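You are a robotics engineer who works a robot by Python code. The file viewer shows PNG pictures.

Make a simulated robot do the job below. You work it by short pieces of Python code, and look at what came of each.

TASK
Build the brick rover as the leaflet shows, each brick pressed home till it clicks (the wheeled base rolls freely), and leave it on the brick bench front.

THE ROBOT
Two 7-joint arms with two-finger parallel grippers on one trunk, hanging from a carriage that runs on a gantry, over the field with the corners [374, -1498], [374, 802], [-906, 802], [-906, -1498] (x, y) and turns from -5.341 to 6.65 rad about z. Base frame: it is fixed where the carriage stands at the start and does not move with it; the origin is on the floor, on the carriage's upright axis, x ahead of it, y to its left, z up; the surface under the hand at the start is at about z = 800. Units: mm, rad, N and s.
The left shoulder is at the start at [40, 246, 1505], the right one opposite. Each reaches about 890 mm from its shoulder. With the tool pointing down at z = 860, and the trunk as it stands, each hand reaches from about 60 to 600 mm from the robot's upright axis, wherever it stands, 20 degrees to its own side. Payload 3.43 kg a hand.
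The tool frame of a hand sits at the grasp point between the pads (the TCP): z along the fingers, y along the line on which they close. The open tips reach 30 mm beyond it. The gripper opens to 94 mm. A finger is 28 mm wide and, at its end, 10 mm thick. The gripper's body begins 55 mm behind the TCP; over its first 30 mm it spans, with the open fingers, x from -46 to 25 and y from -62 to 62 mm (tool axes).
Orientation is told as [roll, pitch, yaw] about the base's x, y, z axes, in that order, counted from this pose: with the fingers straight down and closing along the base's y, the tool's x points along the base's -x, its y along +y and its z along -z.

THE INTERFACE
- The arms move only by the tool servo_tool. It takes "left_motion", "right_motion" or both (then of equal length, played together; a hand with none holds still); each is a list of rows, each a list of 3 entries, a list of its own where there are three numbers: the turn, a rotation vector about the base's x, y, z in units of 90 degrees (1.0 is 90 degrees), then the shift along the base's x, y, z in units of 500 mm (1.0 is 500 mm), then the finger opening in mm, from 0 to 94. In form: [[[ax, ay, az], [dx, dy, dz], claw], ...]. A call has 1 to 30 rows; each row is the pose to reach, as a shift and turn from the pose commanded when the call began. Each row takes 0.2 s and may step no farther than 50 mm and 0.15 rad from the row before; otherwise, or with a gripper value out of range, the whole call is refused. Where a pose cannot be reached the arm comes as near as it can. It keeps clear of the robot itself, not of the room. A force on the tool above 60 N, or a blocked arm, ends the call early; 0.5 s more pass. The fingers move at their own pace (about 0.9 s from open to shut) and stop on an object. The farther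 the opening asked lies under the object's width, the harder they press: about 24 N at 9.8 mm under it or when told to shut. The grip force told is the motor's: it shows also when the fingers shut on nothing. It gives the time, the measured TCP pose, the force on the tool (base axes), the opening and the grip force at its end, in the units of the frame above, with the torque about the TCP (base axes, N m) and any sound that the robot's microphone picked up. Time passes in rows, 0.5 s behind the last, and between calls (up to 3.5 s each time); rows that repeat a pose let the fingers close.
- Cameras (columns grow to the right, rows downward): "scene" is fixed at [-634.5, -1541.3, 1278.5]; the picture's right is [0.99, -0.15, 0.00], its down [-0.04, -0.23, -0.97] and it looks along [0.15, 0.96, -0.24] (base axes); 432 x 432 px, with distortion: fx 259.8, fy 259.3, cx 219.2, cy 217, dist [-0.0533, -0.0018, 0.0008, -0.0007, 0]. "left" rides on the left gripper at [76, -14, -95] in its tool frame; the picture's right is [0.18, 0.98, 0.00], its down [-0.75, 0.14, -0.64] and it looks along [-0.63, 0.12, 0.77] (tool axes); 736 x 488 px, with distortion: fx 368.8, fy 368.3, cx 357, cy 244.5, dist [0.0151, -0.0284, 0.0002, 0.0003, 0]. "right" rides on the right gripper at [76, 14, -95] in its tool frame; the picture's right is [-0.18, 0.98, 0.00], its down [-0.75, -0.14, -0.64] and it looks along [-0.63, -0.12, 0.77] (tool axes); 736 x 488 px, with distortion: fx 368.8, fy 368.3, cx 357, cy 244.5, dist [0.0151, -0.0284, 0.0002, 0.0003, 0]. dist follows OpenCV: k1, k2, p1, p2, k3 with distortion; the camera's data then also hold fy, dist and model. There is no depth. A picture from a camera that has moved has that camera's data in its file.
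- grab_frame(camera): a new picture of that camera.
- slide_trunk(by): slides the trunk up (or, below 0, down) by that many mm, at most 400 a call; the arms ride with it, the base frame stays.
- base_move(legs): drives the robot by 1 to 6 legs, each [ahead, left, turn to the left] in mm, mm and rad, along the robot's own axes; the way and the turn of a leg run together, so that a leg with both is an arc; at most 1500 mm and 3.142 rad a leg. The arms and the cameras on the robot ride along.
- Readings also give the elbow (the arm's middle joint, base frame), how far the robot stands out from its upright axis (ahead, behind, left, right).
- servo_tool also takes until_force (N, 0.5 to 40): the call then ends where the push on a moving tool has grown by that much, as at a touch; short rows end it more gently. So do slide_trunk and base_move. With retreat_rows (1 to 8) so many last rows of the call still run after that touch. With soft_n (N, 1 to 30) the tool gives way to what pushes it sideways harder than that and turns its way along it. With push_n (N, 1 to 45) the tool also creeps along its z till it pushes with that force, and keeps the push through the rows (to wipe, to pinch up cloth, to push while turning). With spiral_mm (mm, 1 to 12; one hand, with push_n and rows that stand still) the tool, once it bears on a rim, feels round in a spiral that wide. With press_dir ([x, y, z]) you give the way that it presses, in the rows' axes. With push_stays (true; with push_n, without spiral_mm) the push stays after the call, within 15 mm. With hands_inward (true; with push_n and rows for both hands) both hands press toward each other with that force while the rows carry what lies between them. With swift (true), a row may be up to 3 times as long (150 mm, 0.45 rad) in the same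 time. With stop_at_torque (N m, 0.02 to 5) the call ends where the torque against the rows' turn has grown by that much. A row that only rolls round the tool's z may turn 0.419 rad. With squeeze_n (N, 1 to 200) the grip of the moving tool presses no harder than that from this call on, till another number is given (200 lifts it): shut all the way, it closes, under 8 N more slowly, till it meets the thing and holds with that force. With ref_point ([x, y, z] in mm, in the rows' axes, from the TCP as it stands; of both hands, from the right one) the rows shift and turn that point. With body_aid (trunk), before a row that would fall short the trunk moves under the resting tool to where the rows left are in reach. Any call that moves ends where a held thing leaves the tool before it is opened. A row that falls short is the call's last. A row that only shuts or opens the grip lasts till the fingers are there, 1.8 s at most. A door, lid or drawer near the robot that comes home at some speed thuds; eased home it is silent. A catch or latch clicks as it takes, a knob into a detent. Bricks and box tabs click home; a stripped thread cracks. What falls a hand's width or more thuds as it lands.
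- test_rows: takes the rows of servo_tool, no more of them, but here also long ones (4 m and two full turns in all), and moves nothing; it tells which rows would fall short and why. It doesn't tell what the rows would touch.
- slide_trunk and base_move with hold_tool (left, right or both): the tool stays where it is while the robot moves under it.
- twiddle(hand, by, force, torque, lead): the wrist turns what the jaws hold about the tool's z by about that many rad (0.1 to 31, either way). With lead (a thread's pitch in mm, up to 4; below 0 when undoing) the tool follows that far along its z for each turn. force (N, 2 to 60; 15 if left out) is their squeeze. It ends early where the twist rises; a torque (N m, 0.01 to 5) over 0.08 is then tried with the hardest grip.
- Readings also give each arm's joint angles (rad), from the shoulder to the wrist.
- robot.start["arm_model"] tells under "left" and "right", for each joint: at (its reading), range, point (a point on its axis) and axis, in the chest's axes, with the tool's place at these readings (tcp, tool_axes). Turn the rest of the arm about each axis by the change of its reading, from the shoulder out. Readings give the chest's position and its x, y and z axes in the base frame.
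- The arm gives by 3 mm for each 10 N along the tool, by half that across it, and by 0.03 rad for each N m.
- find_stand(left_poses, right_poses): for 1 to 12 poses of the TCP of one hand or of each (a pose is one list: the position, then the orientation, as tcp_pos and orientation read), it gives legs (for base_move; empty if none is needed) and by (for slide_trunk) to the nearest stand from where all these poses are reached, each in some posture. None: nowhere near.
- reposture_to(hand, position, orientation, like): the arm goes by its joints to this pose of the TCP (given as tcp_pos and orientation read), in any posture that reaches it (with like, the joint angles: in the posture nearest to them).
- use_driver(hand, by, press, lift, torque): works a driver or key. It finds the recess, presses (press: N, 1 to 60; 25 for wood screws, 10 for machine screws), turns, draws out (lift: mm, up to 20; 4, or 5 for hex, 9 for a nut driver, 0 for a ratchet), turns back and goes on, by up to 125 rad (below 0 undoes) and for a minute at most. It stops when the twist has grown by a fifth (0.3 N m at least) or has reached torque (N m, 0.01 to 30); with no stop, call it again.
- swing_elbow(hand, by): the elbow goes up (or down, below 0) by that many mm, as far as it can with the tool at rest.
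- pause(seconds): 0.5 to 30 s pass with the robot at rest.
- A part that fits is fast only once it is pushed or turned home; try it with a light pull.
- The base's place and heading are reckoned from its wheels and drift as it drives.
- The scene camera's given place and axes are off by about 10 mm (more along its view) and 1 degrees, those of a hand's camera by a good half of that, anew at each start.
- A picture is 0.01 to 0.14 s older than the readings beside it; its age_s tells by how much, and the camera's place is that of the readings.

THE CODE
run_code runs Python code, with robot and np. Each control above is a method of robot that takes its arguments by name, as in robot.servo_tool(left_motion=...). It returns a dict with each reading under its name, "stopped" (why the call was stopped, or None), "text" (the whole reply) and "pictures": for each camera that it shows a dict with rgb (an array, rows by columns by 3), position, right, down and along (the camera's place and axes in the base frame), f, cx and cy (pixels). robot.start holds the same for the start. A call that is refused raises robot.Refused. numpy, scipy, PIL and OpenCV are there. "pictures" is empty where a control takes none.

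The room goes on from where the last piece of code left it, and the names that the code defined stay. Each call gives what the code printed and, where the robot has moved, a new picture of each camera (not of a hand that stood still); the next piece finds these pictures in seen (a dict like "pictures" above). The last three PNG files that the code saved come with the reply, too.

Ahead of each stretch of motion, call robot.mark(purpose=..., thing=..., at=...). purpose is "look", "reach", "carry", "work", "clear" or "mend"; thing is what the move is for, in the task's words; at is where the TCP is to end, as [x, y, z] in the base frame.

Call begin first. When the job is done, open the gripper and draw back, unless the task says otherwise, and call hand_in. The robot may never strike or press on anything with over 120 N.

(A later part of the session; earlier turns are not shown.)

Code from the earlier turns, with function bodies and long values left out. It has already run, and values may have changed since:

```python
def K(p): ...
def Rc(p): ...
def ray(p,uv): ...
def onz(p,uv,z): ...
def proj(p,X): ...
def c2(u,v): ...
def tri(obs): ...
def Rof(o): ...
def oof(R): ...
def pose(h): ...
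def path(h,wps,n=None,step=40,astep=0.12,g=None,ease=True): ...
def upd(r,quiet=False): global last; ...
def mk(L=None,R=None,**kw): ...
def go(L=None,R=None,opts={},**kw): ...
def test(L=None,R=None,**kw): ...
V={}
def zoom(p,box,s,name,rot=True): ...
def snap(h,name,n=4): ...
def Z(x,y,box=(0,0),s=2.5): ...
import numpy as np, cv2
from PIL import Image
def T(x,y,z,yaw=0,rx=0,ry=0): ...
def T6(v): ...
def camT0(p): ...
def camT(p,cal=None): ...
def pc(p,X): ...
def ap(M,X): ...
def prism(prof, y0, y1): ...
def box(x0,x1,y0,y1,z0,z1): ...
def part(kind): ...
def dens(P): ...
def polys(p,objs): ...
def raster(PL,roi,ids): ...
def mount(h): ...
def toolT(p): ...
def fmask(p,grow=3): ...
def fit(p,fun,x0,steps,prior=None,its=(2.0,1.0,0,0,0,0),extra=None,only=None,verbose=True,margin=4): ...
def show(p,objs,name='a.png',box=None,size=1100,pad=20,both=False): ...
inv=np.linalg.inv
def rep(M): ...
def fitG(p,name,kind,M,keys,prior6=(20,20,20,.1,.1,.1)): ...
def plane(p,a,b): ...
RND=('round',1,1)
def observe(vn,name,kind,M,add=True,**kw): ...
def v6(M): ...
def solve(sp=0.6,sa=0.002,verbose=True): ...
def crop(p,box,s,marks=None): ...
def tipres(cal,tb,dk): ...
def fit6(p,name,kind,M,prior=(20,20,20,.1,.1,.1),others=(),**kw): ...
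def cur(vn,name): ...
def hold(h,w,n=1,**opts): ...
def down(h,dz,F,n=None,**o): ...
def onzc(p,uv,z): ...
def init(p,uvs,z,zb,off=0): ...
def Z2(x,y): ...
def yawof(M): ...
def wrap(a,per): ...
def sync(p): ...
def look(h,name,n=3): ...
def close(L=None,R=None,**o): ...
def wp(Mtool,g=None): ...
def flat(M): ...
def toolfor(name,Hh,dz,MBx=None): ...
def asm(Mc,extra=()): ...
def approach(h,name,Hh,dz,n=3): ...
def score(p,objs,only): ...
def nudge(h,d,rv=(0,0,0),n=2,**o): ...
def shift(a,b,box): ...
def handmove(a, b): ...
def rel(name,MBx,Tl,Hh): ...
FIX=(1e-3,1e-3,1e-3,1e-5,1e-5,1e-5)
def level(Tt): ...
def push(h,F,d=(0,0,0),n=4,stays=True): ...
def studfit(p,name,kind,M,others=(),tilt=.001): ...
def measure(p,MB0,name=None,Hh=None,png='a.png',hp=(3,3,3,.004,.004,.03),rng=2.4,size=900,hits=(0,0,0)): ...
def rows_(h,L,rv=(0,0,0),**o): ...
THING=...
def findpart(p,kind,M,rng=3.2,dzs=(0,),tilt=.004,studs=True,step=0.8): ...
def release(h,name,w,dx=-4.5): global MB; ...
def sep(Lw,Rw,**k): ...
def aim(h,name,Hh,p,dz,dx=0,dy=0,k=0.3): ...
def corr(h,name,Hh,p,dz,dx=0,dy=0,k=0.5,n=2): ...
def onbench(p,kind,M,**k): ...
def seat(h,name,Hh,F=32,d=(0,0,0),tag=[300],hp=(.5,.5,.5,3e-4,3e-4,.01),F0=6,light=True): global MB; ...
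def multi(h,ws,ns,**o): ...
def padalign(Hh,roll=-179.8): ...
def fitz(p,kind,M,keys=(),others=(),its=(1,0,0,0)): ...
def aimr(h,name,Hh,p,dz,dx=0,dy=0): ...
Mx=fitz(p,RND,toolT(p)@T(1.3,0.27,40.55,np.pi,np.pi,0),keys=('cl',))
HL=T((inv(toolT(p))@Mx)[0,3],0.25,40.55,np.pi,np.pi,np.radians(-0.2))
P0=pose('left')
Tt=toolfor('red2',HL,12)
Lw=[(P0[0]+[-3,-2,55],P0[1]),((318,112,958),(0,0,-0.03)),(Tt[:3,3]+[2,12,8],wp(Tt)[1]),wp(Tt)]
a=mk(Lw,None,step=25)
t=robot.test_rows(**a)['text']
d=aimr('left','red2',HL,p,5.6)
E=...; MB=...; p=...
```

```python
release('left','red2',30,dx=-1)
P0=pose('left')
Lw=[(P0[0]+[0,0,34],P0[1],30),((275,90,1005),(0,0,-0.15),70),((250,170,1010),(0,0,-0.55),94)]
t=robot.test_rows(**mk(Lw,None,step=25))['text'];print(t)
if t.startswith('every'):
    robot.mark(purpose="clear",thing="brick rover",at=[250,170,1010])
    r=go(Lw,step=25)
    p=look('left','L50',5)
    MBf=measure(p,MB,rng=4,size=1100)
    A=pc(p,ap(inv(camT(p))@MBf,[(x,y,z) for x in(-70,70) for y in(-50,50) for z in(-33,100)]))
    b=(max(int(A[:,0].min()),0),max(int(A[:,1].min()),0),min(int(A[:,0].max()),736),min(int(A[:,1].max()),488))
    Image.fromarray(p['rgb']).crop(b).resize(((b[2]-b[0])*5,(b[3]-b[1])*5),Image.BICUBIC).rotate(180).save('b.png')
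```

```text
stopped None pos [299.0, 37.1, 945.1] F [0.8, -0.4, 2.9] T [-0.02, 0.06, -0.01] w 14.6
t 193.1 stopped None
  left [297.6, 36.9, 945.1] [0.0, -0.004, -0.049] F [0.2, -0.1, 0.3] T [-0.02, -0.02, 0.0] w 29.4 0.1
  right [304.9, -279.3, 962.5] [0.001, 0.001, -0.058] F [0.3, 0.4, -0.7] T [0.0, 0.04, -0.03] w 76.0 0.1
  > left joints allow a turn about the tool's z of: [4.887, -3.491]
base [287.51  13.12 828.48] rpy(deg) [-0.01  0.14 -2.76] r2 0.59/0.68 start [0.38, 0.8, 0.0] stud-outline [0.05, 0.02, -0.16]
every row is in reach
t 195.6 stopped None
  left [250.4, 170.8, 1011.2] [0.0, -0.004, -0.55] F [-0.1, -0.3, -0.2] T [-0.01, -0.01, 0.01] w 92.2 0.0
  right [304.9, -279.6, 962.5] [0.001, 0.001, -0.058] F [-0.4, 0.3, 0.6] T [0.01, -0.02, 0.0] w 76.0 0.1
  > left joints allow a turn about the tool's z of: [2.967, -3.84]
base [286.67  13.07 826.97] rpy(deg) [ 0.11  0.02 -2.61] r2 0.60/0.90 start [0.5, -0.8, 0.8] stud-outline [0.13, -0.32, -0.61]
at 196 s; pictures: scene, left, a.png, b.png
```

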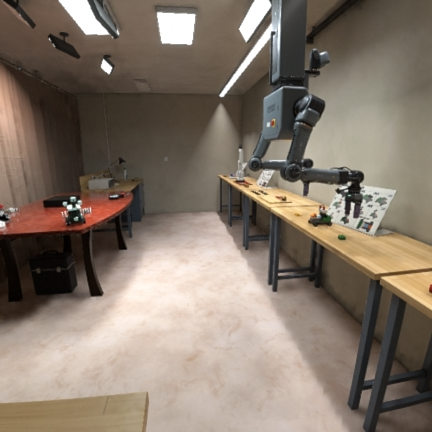

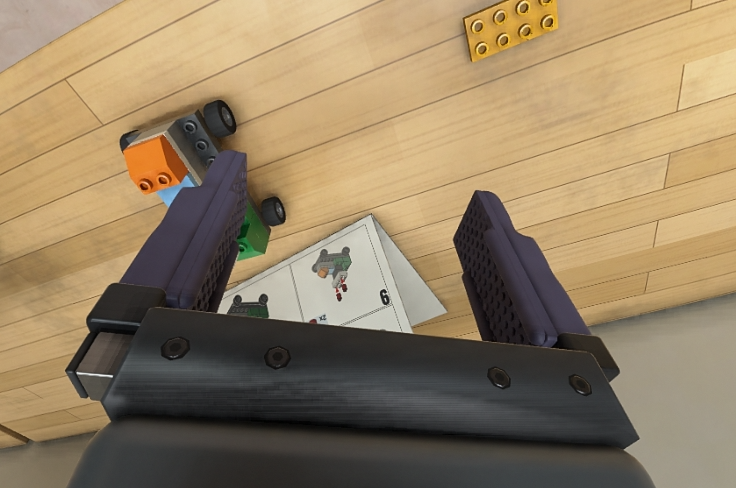

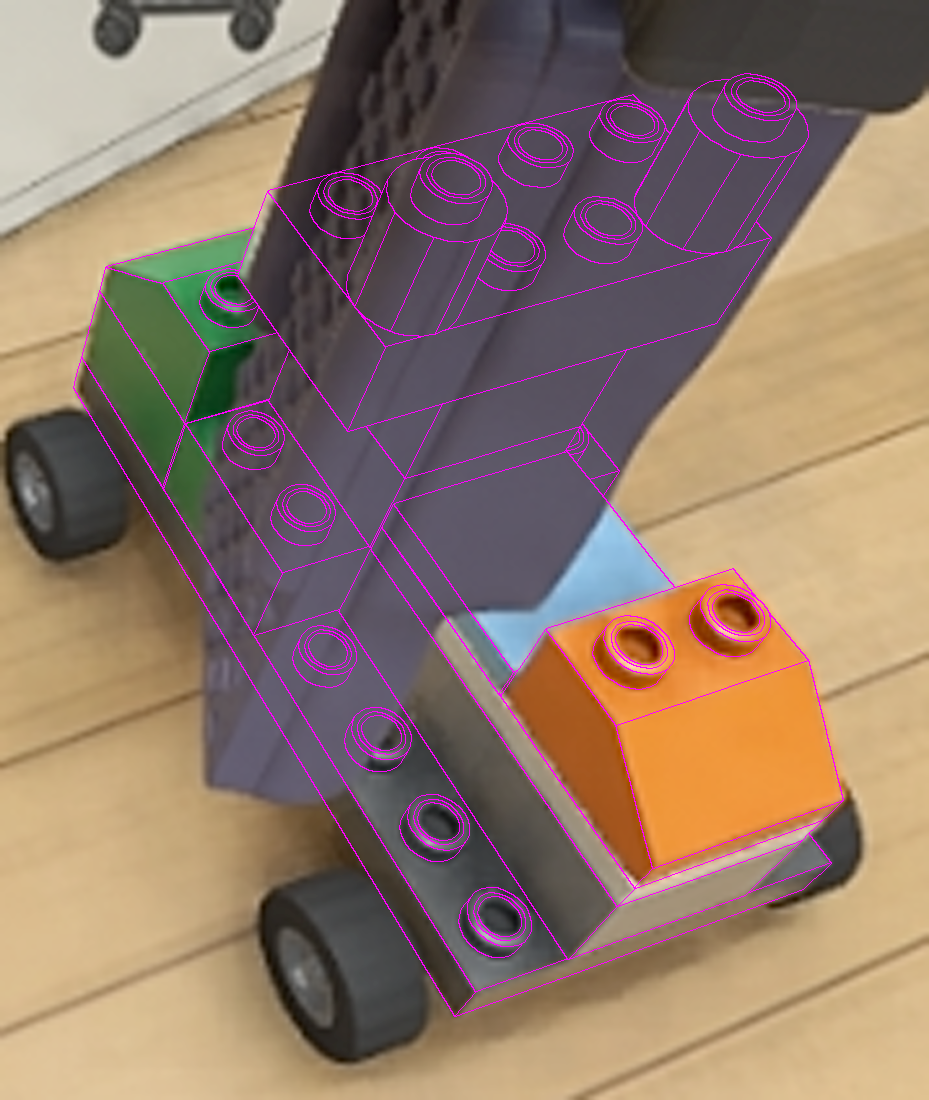

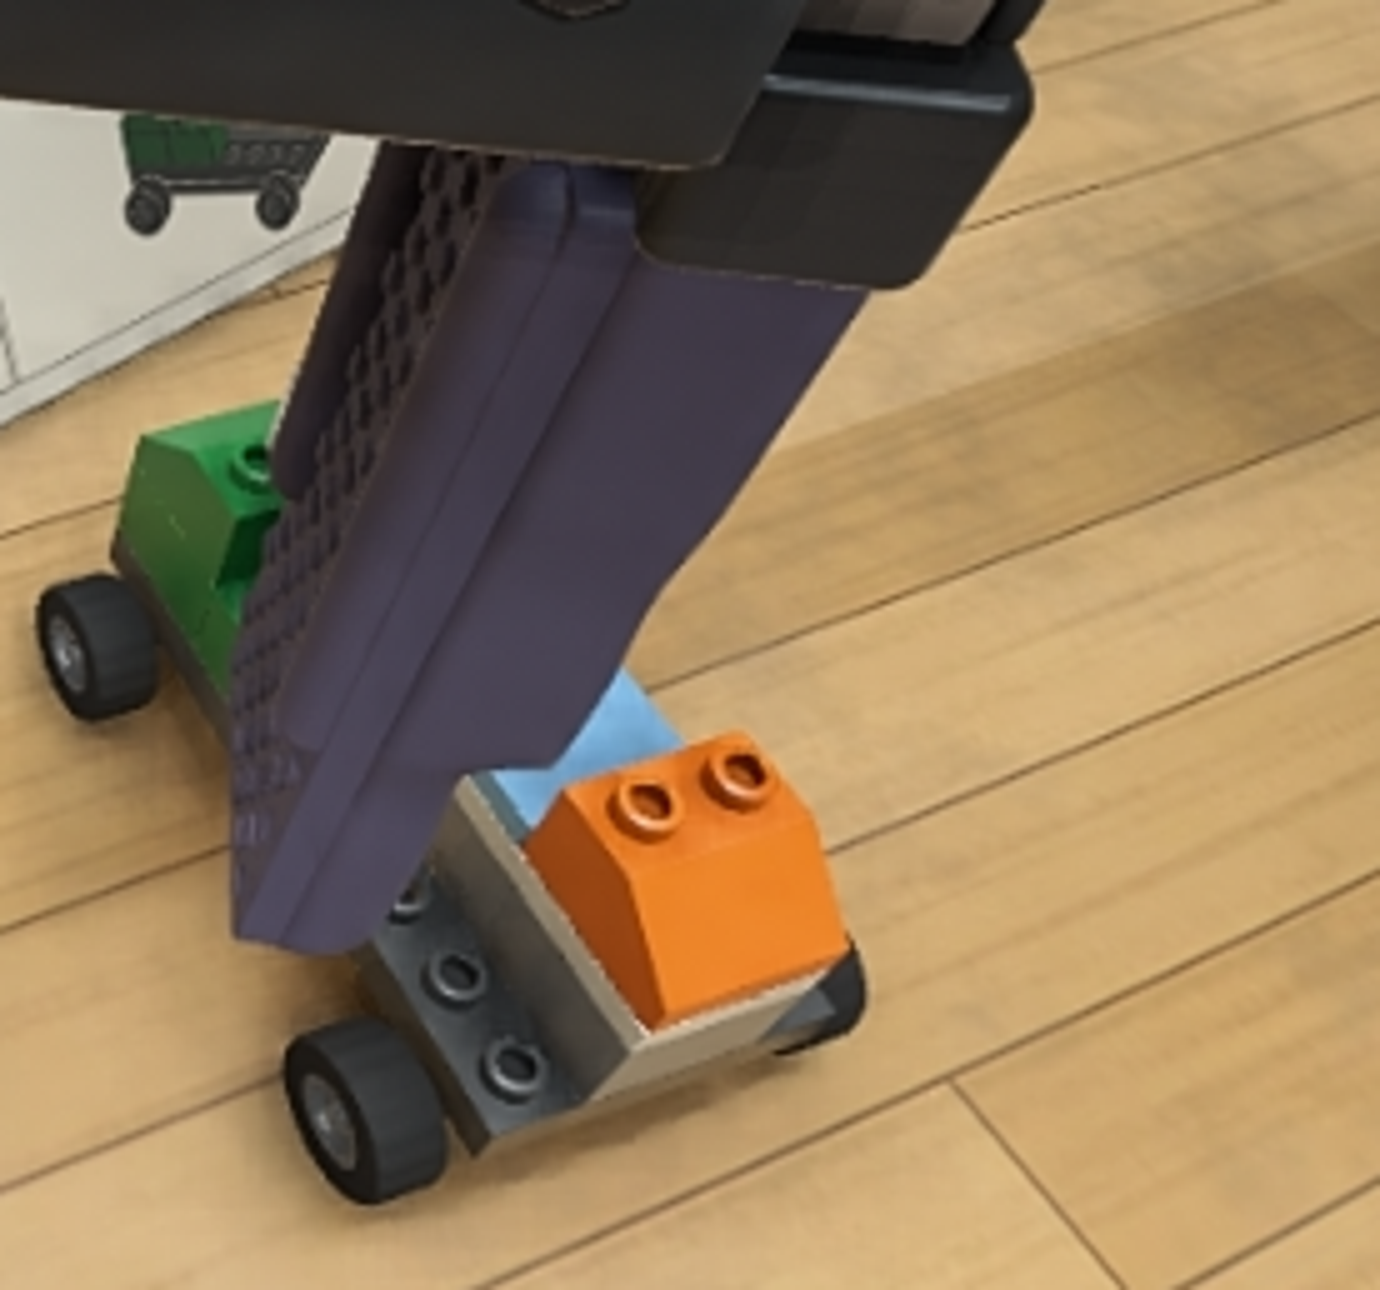

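```python
s=snap('scene','Sc',12)
Image.fromarray(s['rgb']).crop((295,180,400,250)).resize((1470,980),Image.BICUBIC).save('a.png')
Image.fromarray(V['rel_red2']['rgb']).crop((200,0,440,250)).resize((960,1000),Image.BICUBIC).rotate(180).save('b.png')
print(onzc(V['L50'],[(0,72),(160,0)],796))
```

```text
[[143.8 -94.1 796. ]
 [153.4  58.8 796. ]]
at 196 s; pictures: a.png, b.png
```

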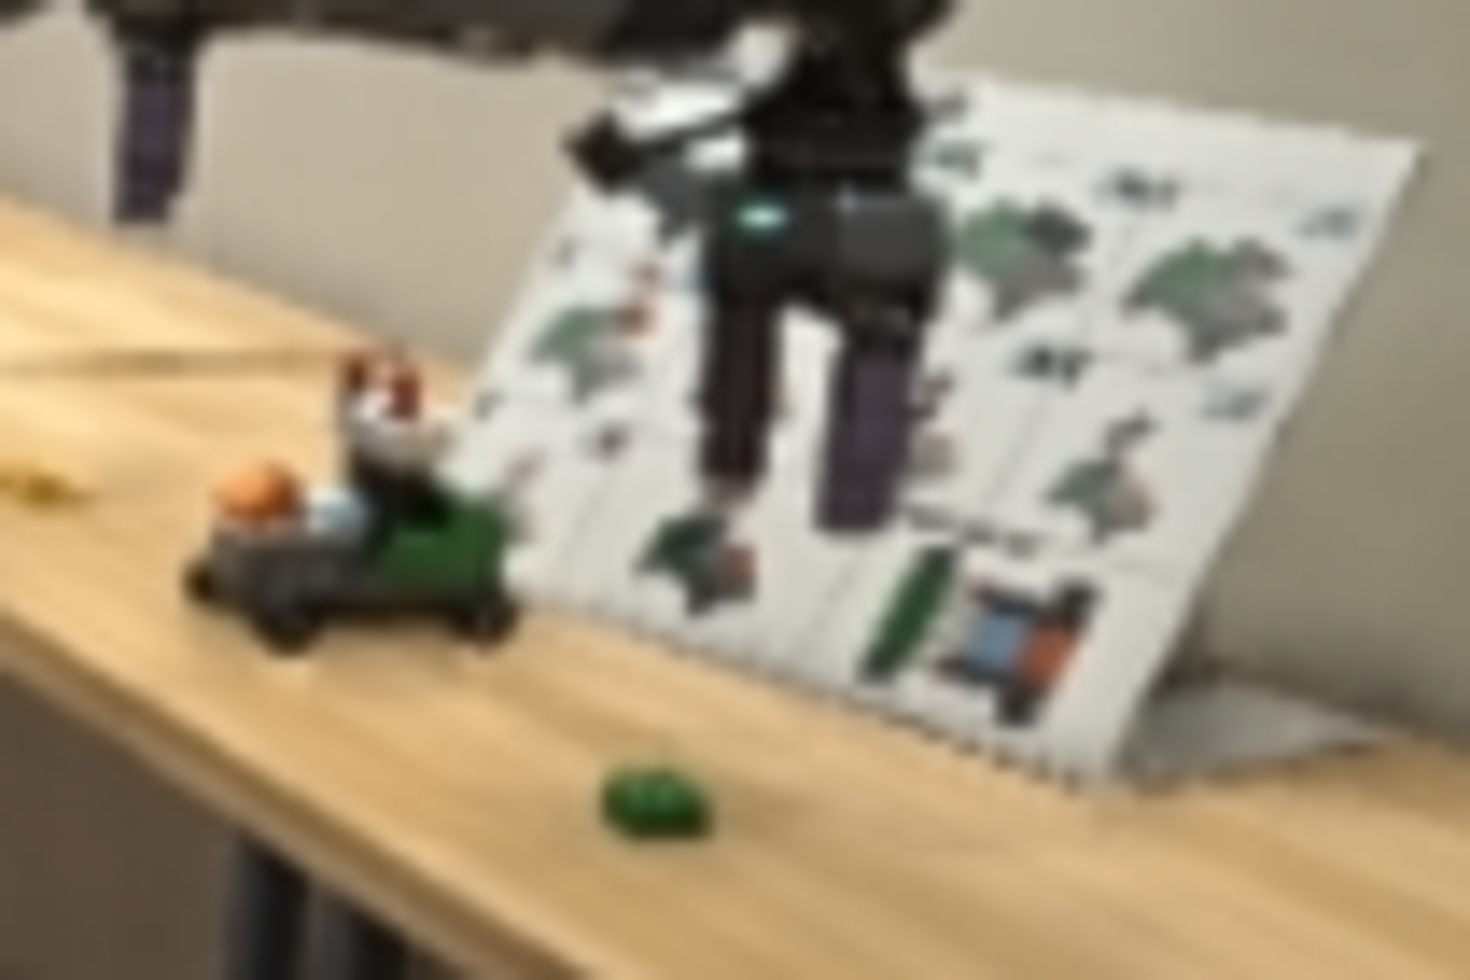

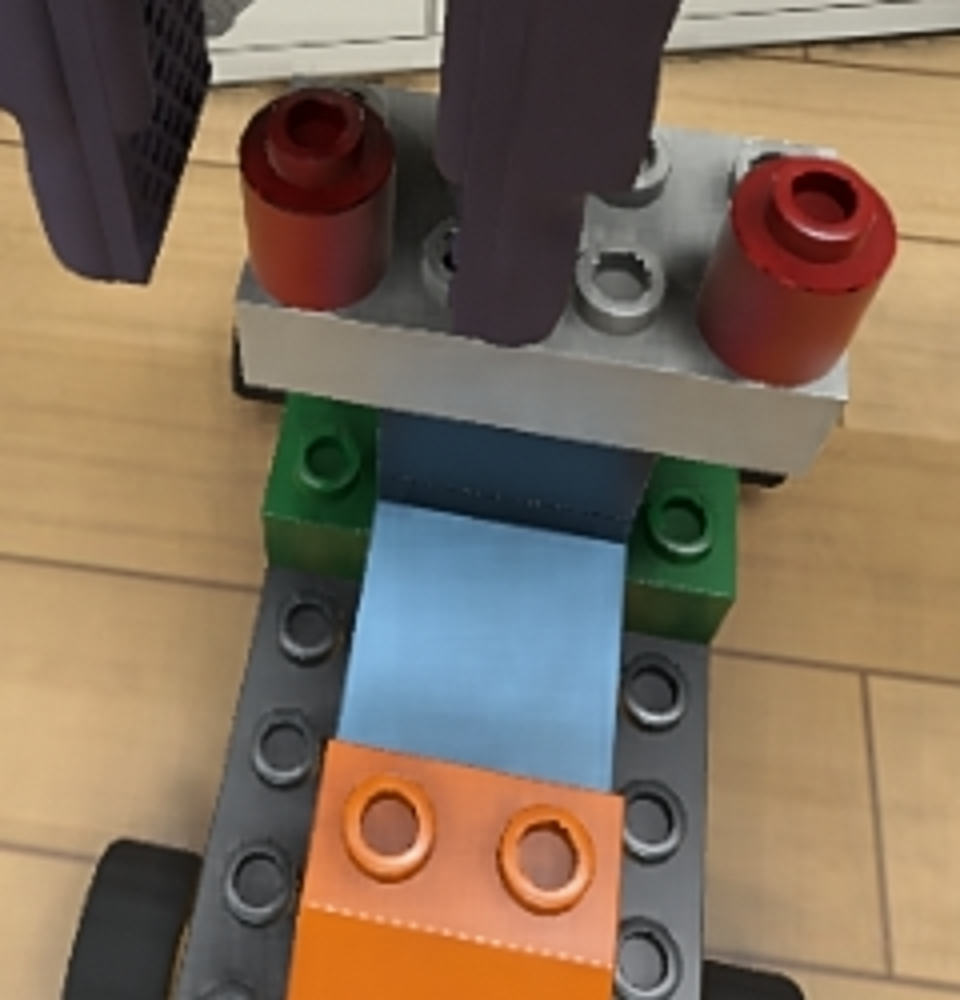

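Request:
hand_in()

```text
Handed in.
```

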